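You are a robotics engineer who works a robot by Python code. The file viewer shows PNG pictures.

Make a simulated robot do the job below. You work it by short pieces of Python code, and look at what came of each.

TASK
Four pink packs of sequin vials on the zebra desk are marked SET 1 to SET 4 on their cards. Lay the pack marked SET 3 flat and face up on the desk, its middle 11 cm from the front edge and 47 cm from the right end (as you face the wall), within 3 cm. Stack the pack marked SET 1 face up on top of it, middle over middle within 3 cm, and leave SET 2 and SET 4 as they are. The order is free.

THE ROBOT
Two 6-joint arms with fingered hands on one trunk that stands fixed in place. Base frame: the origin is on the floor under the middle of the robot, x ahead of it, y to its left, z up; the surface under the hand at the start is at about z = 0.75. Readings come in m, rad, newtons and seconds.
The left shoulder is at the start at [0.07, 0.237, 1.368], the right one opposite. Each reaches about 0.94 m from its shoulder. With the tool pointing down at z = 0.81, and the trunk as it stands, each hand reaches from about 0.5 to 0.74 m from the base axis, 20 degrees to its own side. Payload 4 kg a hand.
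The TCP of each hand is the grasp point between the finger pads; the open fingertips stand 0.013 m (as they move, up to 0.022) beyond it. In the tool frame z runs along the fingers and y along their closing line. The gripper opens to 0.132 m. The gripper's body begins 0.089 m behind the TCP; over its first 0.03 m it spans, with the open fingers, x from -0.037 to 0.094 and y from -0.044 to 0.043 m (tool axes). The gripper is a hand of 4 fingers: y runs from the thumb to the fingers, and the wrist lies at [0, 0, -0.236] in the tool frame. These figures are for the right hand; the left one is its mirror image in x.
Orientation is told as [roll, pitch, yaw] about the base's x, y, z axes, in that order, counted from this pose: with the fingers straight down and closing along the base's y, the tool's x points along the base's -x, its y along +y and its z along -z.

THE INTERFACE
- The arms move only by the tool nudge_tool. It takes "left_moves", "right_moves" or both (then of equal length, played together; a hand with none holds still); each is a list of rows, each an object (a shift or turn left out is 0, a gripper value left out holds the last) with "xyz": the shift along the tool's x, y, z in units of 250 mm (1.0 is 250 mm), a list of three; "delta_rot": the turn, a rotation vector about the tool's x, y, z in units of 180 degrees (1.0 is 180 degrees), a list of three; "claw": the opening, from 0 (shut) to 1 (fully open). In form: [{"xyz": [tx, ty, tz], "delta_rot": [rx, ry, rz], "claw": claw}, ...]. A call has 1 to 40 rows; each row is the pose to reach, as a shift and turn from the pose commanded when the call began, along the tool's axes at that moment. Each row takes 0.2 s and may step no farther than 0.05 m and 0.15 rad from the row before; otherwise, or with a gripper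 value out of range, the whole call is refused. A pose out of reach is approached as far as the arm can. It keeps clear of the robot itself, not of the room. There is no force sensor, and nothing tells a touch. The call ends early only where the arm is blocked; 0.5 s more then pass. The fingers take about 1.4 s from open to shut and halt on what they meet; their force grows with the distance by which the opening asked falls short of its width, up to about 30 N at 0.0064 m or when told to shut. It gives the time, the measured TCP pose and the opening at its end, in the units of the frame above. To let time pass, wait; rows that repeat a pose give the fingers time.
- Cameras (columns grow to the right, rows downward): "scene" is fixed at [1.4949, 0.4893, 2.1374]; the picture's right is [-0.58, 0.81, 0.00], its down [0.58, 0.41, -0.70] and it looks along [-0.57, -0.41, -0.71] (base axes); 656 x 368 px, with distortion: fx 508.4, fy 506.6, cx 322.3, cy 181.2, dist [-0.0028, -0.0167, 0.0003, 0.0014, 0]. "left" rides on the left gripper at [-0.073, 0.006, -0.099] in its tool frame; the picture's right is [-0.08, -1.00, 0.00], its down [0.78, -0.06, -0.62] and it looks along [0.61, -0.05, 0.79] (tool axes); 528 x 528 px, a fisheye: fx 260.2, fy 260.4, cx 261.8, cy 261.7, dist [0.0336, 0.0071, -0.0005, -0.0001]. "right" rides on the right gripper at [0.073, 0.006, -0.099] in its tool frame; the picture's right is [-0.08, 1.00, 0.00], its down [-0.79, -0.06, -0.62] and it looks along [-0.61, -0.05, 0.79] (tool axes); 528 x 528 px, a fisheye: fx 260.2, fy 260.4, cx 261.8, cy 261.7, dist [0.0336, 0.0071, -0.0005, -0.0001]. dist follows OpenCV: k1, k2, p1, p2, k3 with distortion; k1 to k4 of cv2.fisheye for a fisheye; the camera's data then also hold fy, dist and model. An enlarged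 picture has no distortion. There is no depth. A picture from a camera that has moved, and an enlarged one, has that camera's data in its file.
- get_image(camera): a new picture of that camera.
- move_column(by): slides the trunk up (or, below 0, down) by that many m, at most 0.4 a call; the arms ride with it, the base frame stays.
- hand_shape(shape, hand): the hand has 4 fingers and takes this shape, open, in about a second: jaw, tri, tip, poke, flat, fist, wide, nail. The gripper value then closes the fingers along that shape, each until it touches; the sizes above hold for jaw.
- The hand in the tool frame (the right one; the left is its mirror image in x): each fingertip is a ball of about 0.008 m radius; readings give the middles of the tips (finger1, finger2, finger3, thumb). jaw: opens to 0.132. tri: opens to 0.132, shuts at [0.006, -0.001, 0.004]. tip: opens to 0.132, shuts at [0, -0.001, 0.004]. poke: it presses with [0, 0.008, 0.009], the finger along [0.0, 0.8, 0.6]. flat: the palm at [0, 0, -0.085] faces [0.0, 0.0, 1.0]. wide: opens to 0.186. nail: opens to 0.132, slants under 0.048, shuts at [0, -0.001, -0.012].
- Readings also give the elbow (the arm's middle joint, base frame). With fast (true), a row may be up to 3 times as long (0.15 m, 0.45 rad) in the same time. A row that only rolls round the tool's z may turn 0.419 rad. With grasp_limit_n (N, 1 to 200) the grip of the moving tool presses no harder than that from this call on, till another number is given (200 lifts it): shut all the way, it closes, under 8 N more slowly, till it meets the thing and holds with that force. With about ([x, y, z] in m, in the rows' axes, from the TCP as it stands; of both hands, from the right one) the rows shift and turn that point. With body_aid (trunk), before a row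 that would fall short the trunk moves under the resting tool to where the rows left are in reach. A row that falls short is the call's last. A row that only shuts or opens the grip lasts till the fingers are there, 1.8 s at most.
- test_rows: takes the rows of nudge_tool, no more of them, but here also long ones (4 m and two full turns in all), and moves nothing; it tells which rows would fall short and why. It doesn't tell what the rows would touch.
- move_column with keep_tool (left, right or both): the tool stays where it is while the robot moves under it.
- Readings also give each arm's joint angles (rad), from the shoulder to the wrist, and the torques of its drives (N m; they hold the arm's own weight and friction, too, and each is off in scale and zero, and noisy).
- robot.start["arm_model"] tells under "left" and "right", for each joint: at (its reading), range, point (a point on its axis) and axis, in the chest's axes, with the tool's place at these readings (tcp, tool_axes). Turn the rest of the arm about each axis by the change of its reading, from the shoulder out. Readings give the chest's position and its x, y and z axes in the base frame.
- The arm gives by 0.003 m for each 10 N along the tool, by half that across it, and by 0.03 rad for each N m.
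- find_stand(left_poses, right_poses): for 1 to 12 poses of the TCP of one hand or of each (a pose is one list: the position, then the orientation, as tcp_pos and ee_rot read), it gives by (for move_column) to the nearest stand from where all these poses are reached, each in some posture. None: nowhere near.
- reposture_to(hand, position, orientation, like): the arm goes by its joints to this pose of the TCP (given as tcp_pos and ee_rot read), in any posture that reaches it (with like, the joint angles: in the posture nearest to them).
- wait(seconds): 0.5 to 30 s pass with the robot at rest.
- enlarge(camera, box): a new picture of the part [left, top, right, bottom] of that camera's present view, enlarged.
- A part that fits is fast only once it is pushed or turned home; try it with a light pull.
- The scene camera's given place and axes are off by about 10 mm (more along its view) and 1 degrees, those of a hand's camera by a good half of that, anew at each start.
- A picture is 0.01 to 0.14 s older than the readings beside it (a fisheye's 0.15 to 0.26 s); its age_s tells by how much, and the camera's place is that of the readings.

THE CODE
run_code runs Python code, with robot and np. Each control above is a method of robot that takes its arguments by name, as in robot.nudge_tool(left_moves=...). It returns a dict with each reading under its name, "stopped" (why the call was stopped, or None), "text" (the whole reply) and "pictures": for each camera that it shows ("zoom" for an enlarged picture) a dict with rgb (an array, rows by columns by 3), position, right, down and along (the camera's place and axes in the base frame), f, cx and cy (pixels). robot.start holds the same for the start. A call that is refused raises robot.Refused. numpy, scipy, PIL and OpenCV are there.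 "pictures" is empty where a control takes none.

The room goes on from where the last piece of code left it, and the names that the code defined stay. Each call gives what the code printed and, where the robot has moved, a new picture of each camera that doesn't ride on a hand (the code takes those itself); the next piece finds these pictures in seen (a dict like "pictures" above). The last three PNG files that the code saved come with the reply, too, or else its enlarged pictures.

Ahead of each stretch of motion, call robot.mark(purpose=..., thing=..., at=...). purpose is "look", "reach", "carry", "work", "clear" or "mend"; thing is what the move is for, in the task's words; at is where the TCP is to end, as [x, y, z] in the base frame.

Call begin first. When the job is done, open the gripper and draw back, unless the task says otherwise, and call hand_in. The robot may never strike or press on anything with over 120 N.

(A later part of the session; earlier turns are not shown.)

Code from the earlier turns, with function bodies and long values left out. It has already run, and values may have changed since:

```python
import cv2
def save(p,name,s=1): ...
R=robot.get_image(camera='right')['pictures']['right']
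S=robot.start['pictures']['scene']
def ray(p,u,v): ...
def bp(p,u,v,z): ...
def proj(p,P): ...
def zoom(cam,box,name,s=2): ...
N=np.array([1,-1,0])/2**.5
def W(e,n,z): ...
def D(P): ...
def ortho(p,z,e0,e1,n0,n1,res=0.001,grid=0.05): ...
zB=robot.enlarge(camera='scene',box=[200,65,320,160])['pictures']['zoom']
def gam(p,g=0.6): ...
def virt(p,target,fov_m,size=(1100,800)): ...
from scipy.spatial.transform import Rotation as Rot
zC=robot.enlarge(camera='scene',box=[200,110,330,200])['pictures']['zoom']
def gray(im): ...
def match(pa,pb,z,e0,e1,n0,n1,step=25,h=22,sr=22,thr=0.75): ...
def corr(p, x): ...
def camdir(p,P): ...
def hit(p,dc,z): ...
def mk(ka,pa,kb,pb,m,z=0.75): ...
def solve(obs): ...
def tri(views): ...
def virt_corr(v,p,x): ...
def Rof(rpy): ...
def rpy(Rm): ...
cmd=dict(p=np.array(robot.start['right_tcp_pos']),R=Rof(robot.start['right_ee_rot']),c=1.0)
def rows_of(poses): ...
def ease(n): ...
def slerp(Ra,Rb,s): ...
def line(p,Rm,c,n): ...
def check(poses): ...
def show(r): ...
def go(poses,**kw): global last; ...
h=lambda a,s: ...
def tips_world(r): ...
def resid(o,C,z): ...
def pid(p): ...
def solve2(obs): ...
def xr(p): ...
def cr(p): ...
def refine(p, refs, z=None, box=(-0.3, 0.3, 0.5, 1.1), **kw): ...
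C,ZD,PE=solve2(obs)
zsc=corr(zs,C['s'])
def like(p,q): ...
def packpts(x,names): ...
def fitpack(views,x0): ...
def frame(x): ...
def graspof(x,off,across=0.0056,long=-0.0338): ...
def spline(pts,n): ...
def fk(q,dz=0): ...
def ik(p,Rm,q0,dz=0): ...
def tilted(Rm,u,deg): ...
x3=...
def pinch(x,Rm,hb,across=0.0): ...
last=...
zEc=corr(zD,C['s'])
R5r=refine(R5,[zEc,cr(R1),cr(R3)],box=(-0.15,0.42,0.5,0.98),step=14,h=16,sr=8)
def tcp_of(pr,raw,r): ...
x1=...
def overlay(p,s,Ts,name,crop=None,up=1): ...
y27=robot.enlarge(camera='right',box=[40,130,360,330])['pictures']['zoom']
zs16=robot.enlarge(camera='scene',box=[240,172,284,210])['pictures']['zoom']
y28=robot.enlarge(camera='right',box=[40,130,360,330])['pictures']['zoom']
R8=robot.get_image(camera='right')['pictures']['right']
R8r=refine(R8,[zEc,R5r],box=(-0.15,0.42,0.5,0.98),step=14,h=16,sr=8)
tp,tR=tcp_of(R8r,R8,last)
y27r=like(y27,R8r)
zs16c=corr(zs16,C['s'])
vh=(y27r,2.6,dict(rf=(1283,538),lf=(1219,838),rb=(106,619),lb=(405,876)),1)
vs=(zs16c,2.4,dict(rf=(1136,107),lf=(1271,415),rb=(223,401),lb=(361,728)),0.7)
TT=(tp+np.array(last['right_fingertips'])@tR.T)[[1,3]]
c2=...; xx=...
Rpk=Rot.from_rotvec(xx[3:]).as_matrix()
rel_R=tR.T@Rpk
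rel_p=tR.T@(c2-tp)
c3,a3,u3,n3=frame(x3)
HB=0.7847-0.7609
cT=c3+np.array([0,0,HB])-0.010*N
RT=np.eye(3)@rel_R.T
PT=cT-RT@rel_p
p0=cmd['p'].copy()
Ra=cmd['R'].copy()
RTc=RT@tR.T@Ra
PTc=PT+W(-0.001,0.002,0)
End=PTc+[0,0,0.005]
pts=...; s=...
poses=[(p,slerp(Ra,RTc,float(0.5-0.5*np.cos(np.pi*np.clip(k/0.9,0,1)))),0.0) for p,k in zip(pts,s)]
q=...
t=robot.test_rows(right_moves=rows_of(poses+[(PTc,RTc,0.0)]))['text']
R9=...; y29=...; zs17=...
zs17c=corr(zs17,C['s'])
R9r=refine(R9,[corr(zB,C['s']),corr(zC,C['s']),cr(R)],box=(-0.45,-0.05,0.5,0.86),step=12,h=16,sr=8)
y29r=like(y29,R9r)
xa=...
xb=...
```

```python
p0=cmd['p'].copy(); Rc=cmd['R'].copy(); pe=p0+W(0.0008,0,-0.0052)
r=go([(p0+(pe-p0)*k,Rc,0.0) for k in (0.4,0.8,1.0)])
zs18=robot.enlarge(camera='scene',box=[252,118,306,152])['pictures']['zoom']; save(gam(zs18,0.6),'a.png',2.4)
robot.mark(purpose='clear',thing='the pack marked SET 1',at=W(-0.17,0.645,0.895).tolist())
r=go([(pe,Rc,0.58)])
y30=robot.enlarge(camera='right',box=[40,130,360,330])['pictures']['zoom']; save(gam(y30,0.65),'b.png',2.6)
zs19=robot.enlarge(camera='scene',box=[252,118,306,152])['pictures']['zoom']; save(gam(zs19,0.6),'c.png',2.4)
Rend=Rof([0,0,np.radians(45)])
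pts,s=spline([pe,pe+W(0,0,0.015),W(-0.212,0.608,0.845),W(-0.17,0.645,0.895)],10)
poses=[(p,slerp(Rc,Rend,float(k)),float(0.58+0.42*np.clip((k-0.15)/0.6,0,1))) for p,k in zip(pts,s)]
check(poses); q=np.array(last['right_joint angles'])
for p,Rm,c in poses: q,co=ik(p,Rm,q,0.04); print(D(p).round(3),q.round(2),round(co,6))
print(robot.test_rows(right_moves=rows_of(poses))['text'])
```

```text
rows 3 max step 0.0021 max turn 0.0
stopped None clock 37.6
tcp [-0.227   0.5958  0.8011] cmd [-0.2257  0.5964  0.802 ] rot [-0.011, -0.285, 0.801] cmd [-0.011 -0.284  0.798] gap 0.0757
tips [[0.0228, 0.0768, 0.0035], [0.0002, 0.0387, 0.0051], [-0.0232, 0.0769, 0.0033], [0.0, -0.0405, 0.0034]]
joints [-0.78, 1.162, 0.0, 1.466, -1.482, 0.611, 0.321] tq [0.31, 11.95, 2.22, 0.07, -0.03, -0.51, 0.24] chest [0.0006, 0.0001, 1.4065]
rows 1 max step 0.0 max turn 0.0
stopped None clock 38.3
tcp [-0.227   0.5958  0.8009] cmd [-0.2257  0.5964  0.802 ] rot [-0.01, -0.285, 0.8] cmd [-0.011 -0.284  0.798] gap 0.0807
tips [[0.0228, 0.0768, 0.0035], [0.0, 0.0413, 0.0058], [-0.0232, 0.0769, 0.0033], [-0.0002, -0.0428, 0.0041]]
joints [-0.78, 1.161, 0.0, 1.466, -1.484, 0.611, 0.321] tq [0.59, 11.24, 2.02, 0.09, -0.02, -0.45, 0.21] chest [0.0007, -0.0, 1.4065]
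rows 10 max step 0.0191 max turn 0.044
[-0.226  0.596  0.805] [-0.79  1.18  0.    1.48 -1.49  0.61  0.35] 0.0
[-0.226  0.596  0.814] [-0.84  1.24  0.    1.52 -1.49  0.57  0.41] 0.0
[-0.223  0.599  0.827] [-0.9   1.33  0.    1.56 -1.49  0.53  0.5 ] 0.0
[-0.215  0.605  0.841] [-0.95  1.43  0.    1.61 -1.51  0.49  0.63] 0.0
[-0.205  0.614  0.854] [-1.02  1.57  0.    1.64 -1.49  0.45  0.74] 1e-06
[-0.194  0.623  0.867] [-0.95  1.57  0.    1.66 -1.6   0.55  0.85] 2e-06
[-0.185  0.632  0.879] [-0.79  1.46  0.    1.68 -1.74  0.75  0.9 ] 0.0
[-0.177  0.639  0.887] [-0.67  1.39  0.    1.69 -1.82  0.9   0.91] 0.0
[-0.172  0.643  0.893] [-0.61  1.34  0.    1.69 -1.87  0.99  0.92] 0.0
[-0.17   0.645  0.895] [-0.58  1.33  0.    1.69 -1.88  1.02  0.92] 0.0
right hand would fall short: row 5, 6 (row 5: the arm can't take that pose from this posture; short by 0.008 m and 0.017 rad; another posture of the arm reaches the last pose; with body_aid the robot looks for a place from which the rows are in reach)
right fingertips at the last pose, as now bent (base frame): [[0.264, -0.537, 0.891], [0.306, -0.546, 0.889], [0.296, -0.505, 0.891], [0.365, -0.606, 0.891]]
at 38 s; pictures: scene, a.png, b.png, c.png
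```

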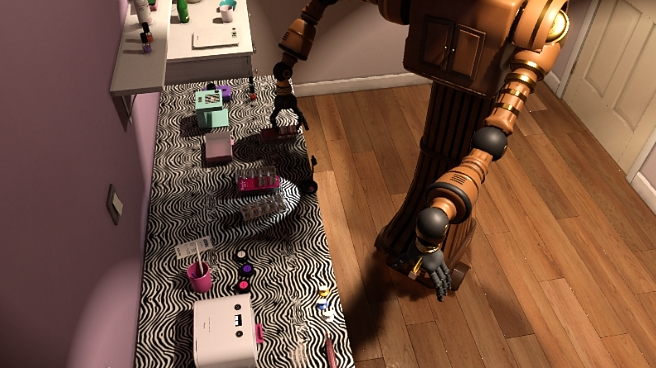

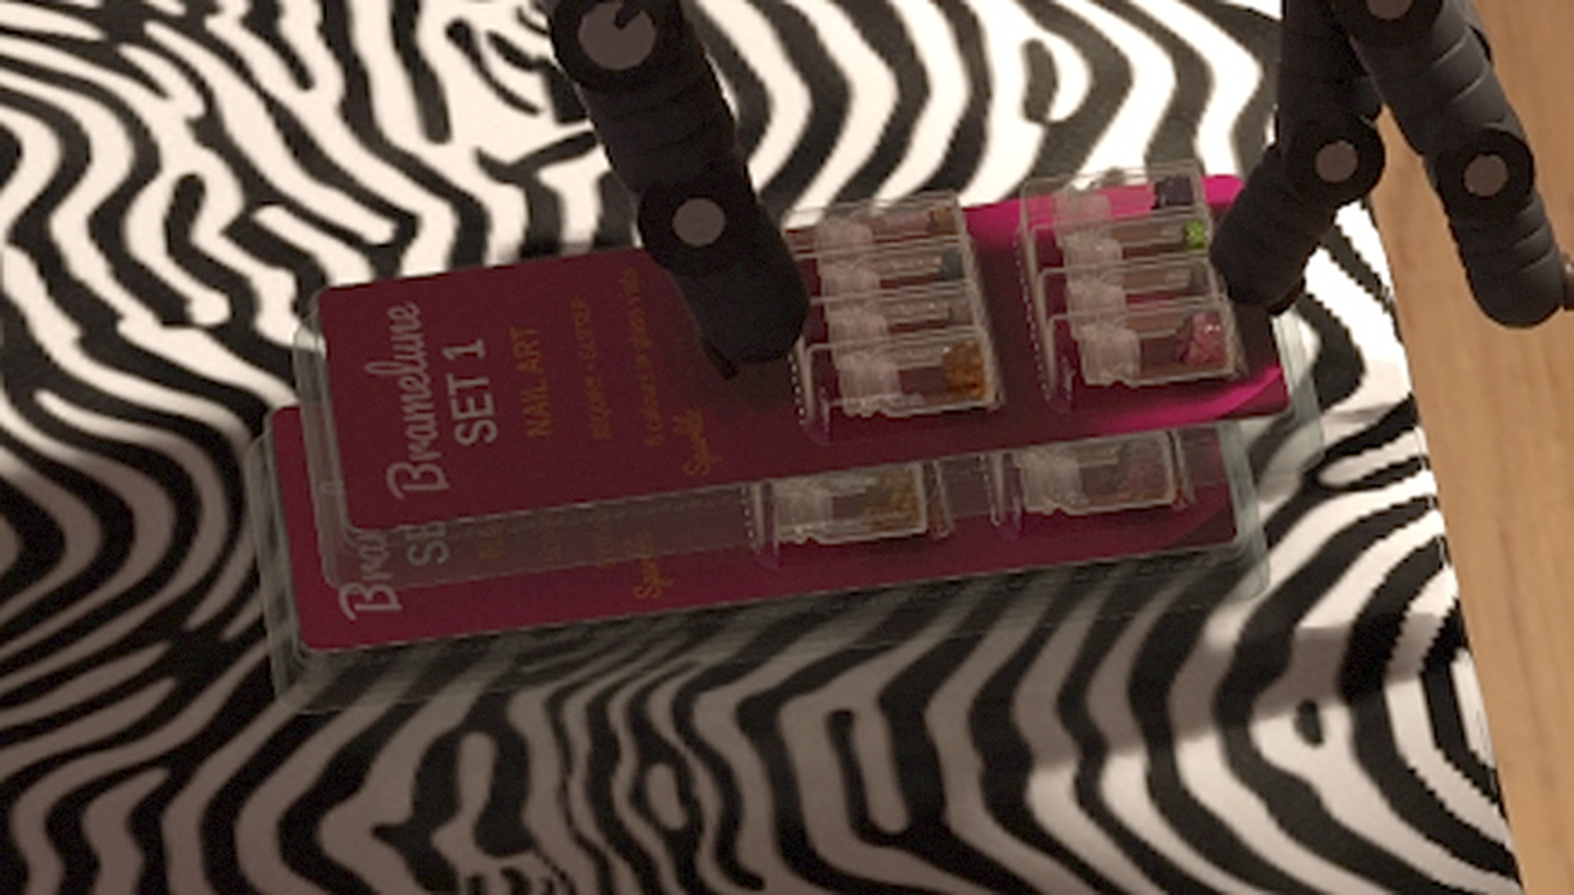

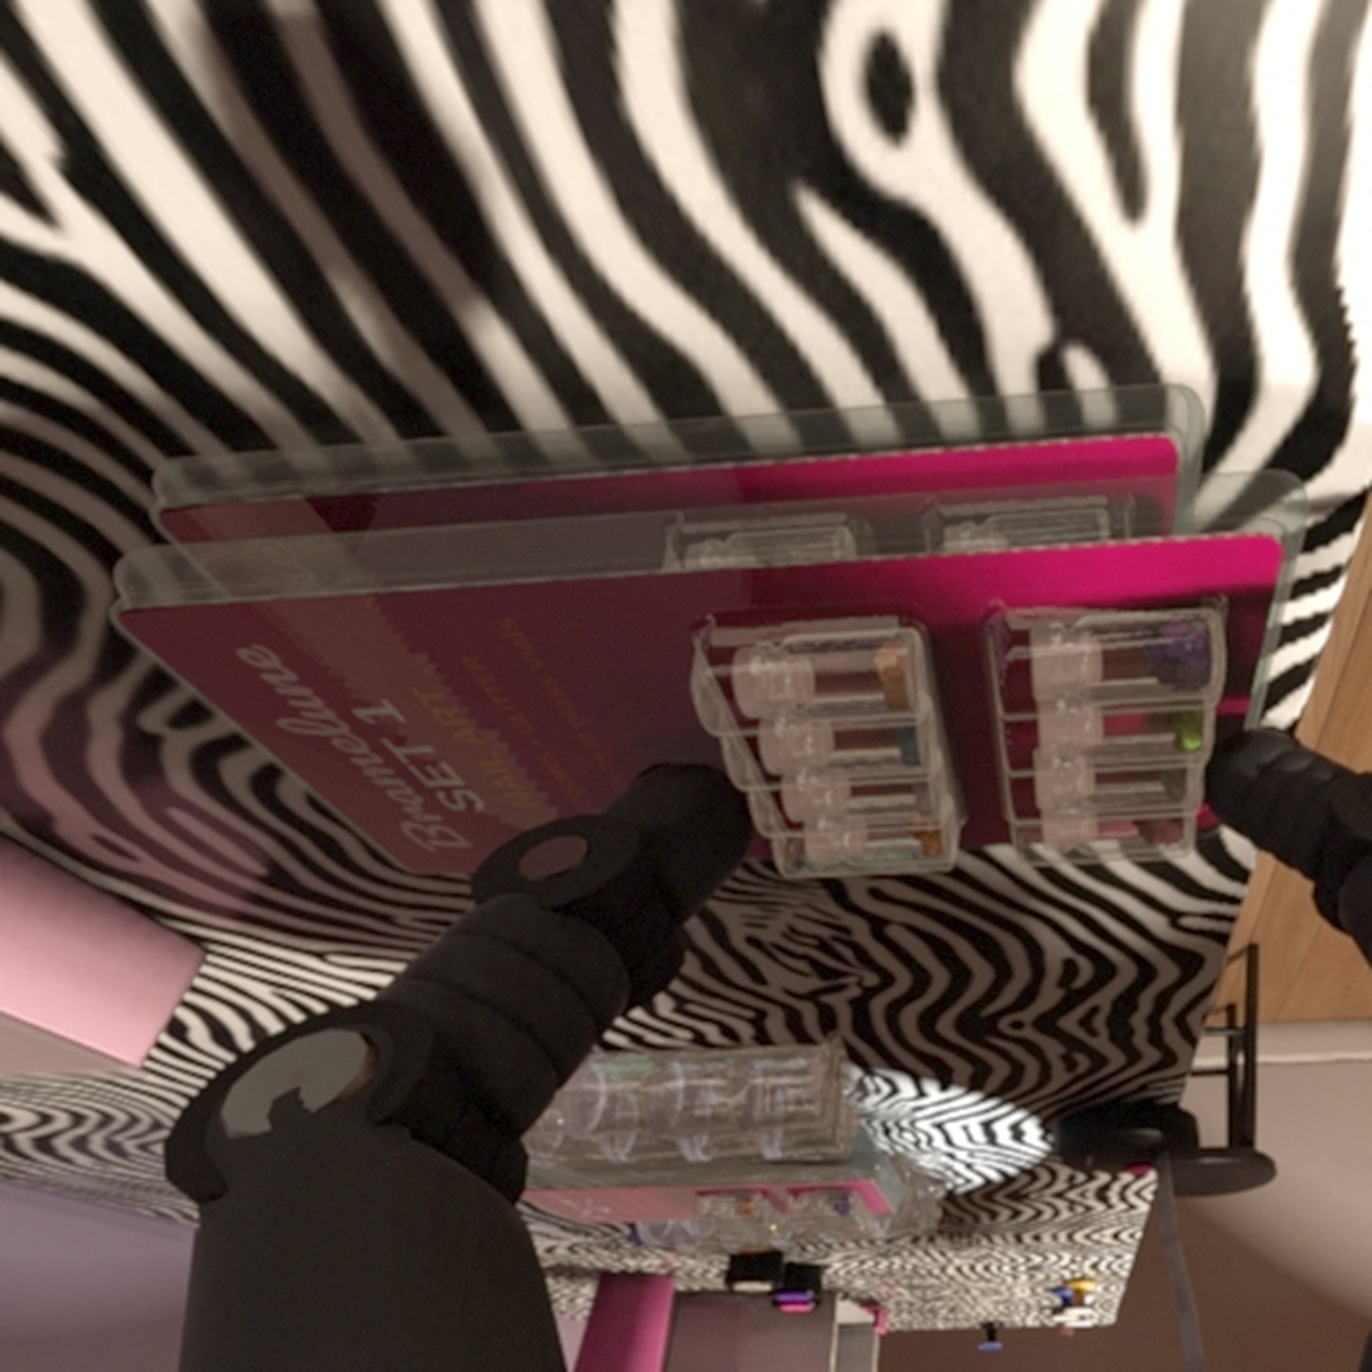

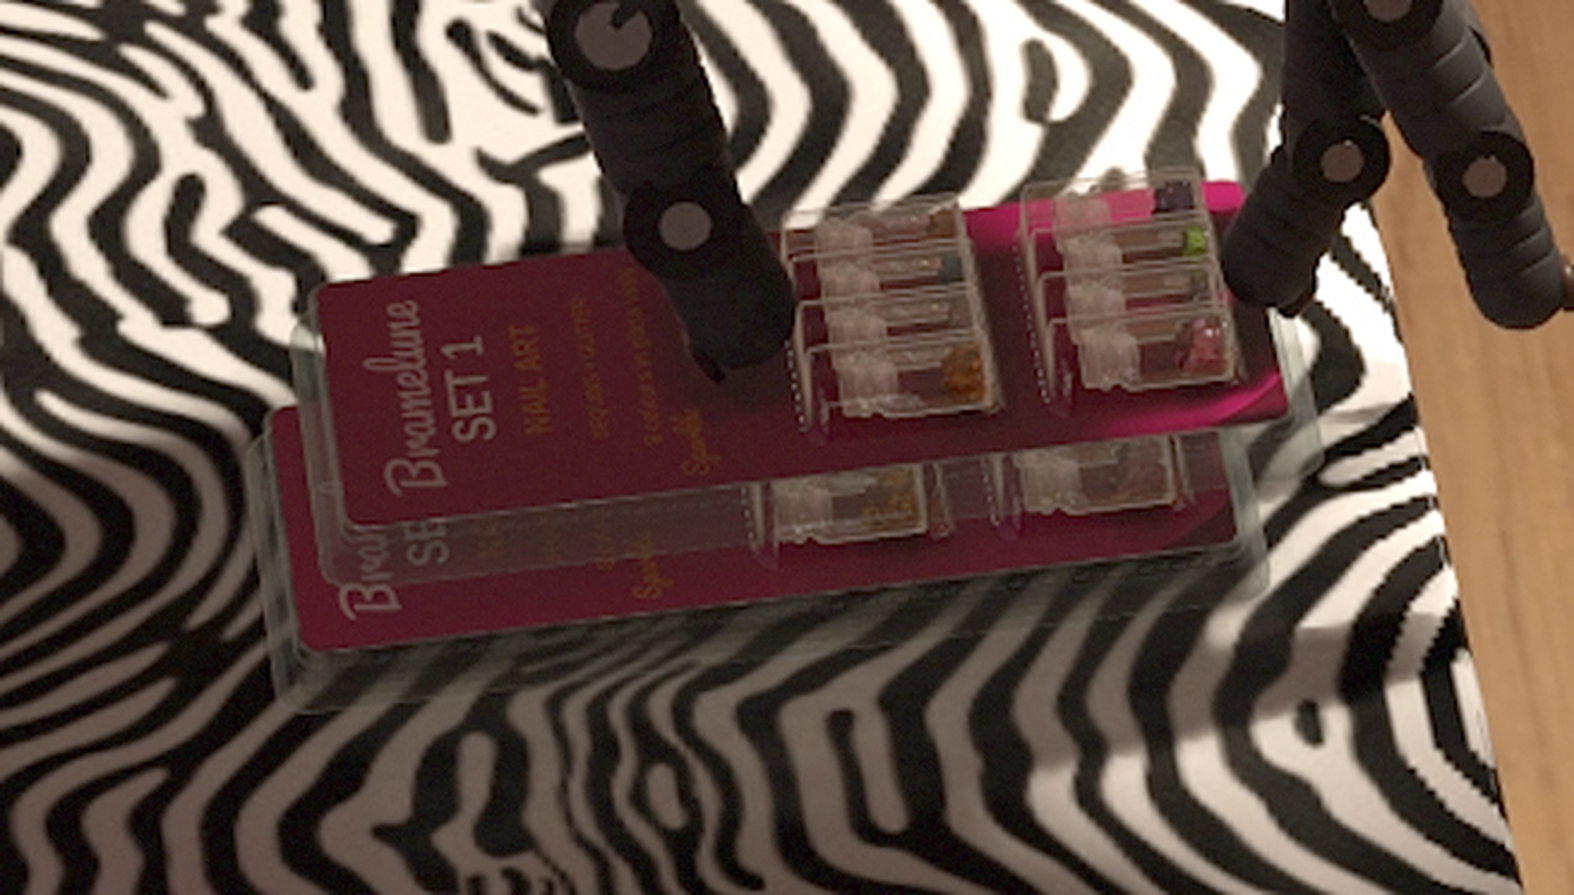

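```python
Pend=W(-0.115,0.65,0.885)
pts,s=spline([pe,pe+W(0.001,0,0.015),W(-0.203,0.606,0.839),W(-0.16,0.628,0.866),Pend],11)
poses=[(p,slerp(Rc,Rend,float(k)),float(min(1,0.68+0.32*i/7))) for i,(p,k) in enumerate(zip(pts,s))]
check(poses); q=np.array(last['right_joint angles'])
for p,Rm,c in poses: q,co=ik(p,Rm,q,0.04); print(D(p).round(3),q.round(2),round(co,6),round(c,2))
t=robot.test_rows(right_moves=rows_of(poses))['text']; print(t)
if 'every row' in t:
    robot.mark(purpose='clear',thing='the pack marked SET 1',at=Pend.tolist())
    r=go(poses)
    zs20=robot.enlarge(camera='scene',box=[252,118,306,152])['pictures']['zoom']; save(gam(zs20,0.6),'a.png',2.4)
    zs21=robot.enlarge(camera='scene',box=[232,160,292,222])['pictures']['zoom']; save(gam(zs21,0.6),'b.png',2.4)
    R10=robot.get_image(camera='right')['pictures']['right']; save(gam(R10,0.75),'c.png',1.8)
```

```text
rows 11 max step 0.0223 max turn 0.041
[-0.226  0.596  0.805] [-0.79  1.18  0.    1.48 -1.49  0.6   0.35] 0.0 0.68
[-0.225  0.596  0.814] [-0.84  1.24  0.    1.52 -1.47  0.57  0.4 ] 0.0 0.73
[-0.218  0.599  0.827] [-0.89  1.32  0.    1.56 -1.49  0.53  0.5 ] 0.0 0.77
[-0.205  0.605  0.838] [-0.87  1.35  0.    1.61 -1.59  0.57  0.64] 0.0 0.82
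[-0.188  0.613  0.849] [-0.8   1.34  0.    1.64 -1.71  0.67  0.75] 0.0 0.86
[-0.171  0.622  0.86 ] [-0.68  1.29  0.    1.66 -1.82  0.83  0.83] 0.0 0.91
[-0.154  0.631  0.869] [-0.55  1.21  0.    1.67 -1.93  1.    0.86] 0.0 0.95
[-0.138  0.639  0.876] [-0.43  1.13  0.    1.67 -2.02  1.15  0.87] 0.0 1.0
[-0.126  0.645  0.881] [-0.34  1.06  0.    1.67 -2.09  1.26  0.87] 0.0 1.0
[-0.118  0.649  0.884] [-0.29  1.02  0.    1.66 -2.14  1.32  0.86] 0.0 1.0
[-0.115  0.65   0.885] [-0.27  1.01  0.    1.66 -2.15  1.35  0.86] 0.0 1.0
every row is in reach
right fingertips at the last pose, as now bent (base frame): [[0.306, -0.502, 0.881], [0.348, -0.511, 0.879], [0.339, -0.469, 0.881], [0.407, -0.57, 0.881]]
rows 11 max step 0.0223 max turn 0.041
stopped None clock 41.2
tcp [-0.1138  0.6481  0.8845] cmd [-0.115  0.65   0.885] rot [0.001, -0.001, 0.785] cmd [0.    0.    0.785] gap 0.1321
tips [[0.0224, 0.0996, -0.009], [0.0003, 0.0748, 0.0048], [-0.023, 0.1021, -0.0117], [0.0002, -0.0759, 0.0046]]
joints [-0.276, 1.005, 0.0, 1.663, -2.155, 1.344, 0.866] tq [4.72, 14.22, 2.1, 3.56, -0.1, -0.54, 0.23] chest [0.0007, -0.0, 1.4065]
at 41 s; pictures: scene, a.png, b.png, c.png
```

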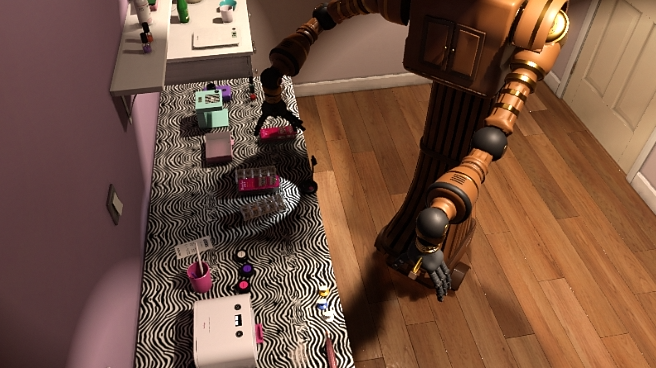

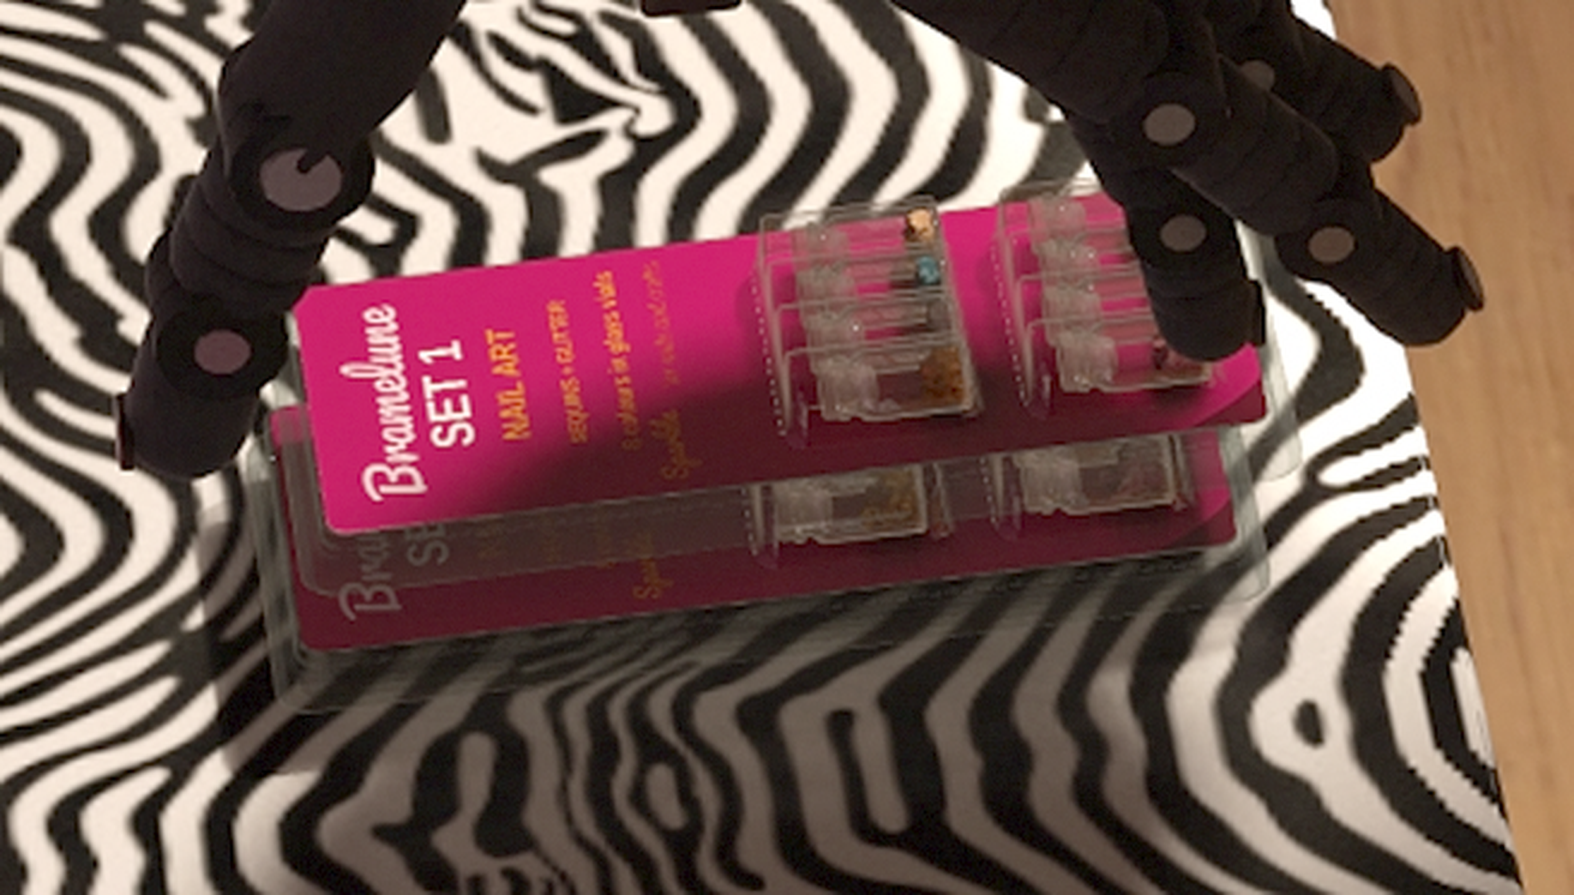

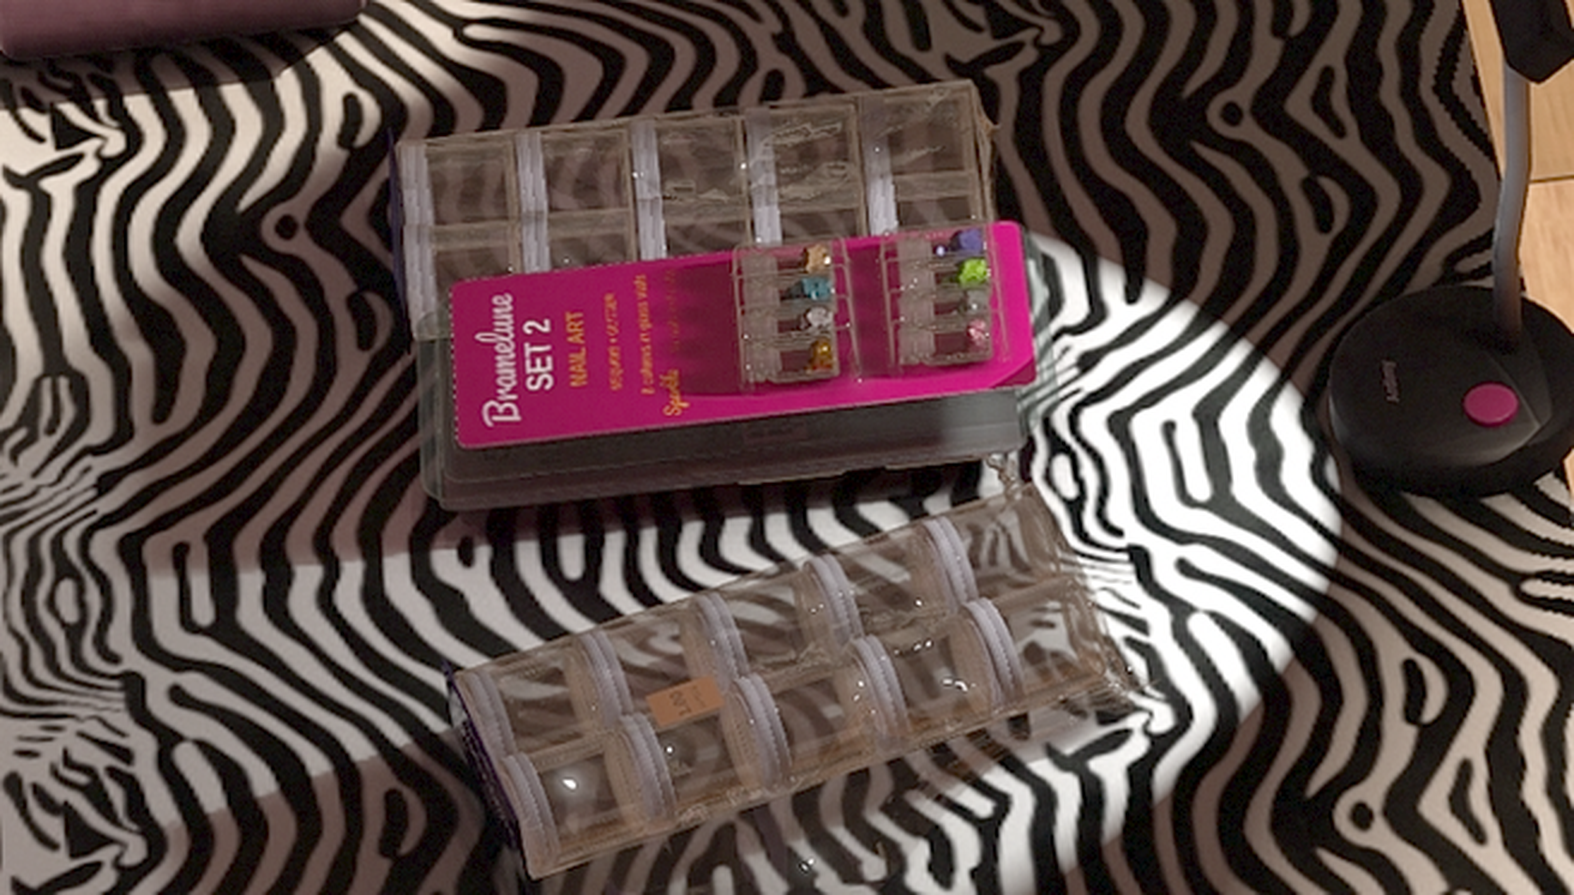

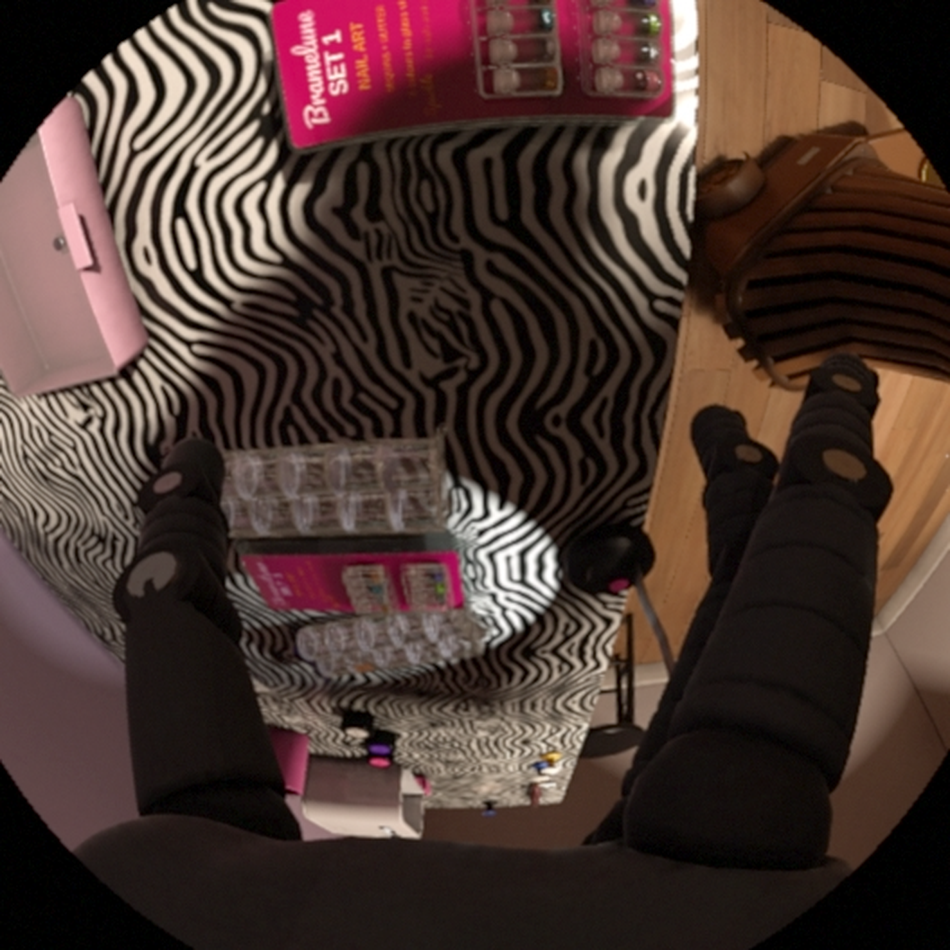

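```python
zs20c=corr(zs20,C['s'])
R10r=refine(R10,[corr(zB,C['s']),corr(zC,C['s']),cr(R)],box=(-0.3,0.0,0.5,0.86),step=12,h=16,sr=8)
xa=fitpack([(R10r,1.8,dict(lf=(672,114),lb=(291,149)),0.5),(zs20c,2.4,dict(lf=(1268,420),rb=(293,288),lb=(327,533)),1)],xa)
print('SET 3 middle: from front %.3f, from right end %.3f'%(D(xb[:3])[1]-0.5305,D(xb[:3])[0]+0.6985)); print('SET 1 over SET 3',D(xa[:3]-xb[:3]).round(4))
zs21c=corr(zs21,C['s'])
for a,b in (((1021,226),(1021,220)),((453,281),(451,282))): print('SET 2 corner moved',(D(bp(zs21c,*h(b,2.4),0.7847))-D(bp(zsc,*h(a,2.4),0.7847))).round(4))
S2=robot.get_image(camera='scene')['pictures']['scene']
save(np.hstack([S['rgb'][40:,110:380],S2['rgb'][40:,110:380]]),'a.png',2.6)
```

```text
671 matches, cost 59.5 x [0.1 0.8 0.  0.8 0.  1.4] cam [-0.1823  0.6388  0.9788] shift [ 0.7 -0.   0.5]
centre [-0.2278  0.6326  0.7838] long [0.017 1.    0.007] across [ 1.    -0.017  0.   ] res mm 0.69
{'rf': [-0.2592, 0.5596, 0.7833], 'lf': [-0.1989, 0.5586, 0.7833], 'rb': [-0.2567, 0.7066, 0.7843], 'lb': [-0.1964, 0.7056, 0.7843]}
SET 3 middle: from front 0.108, from right end 0.471
SET 1 over SET 3 [-0.0007 -0.0054  0.0236]
SET 2 corner moved [-0.0022 -0.0002  0.    ]
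SET 2 corner moved [0.0003 0.0005 0.    ]
at 41 s; pictures: a.png
```

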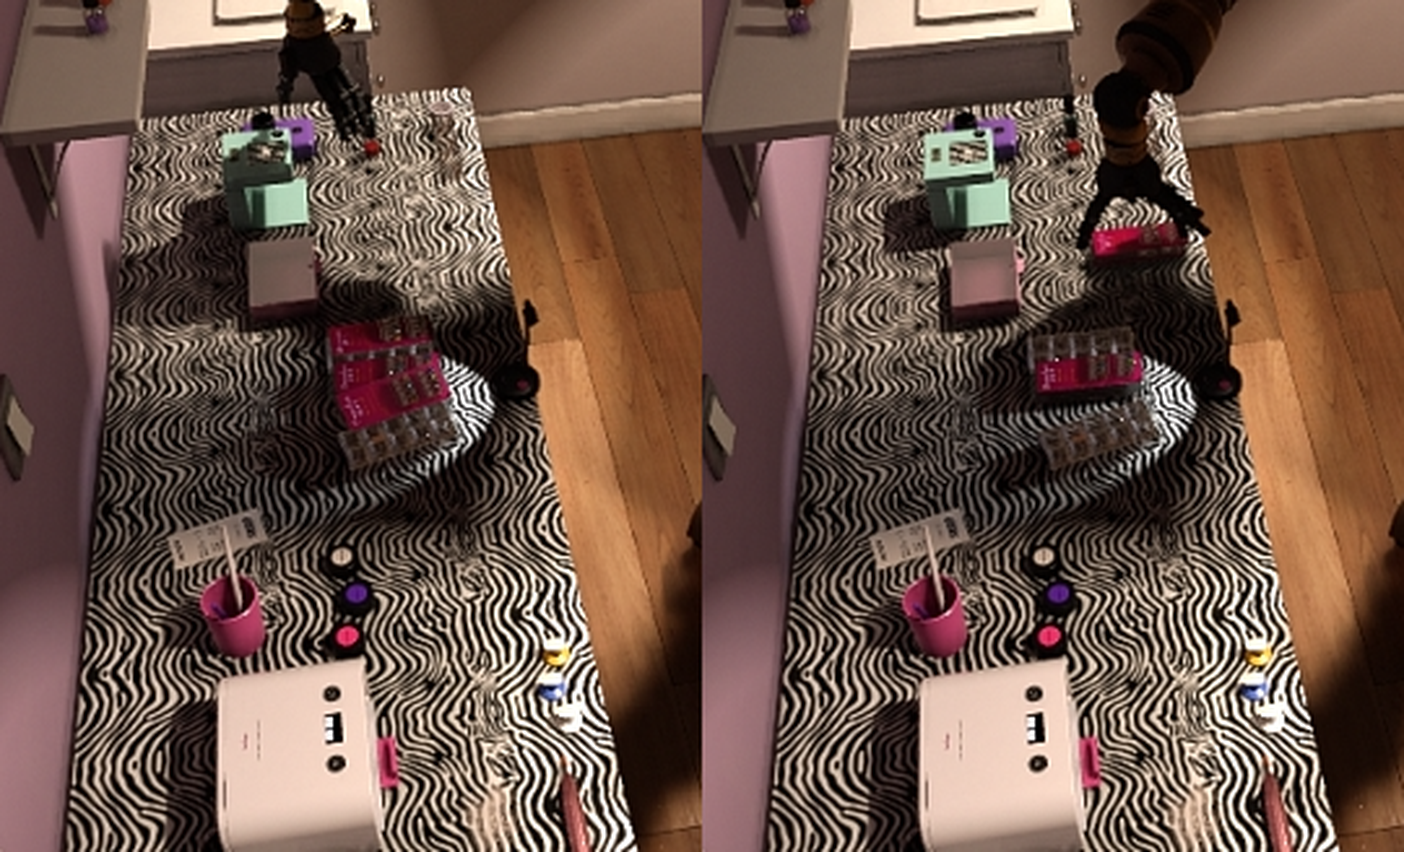

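Request:
hand_in()

```text
Handed in.
```

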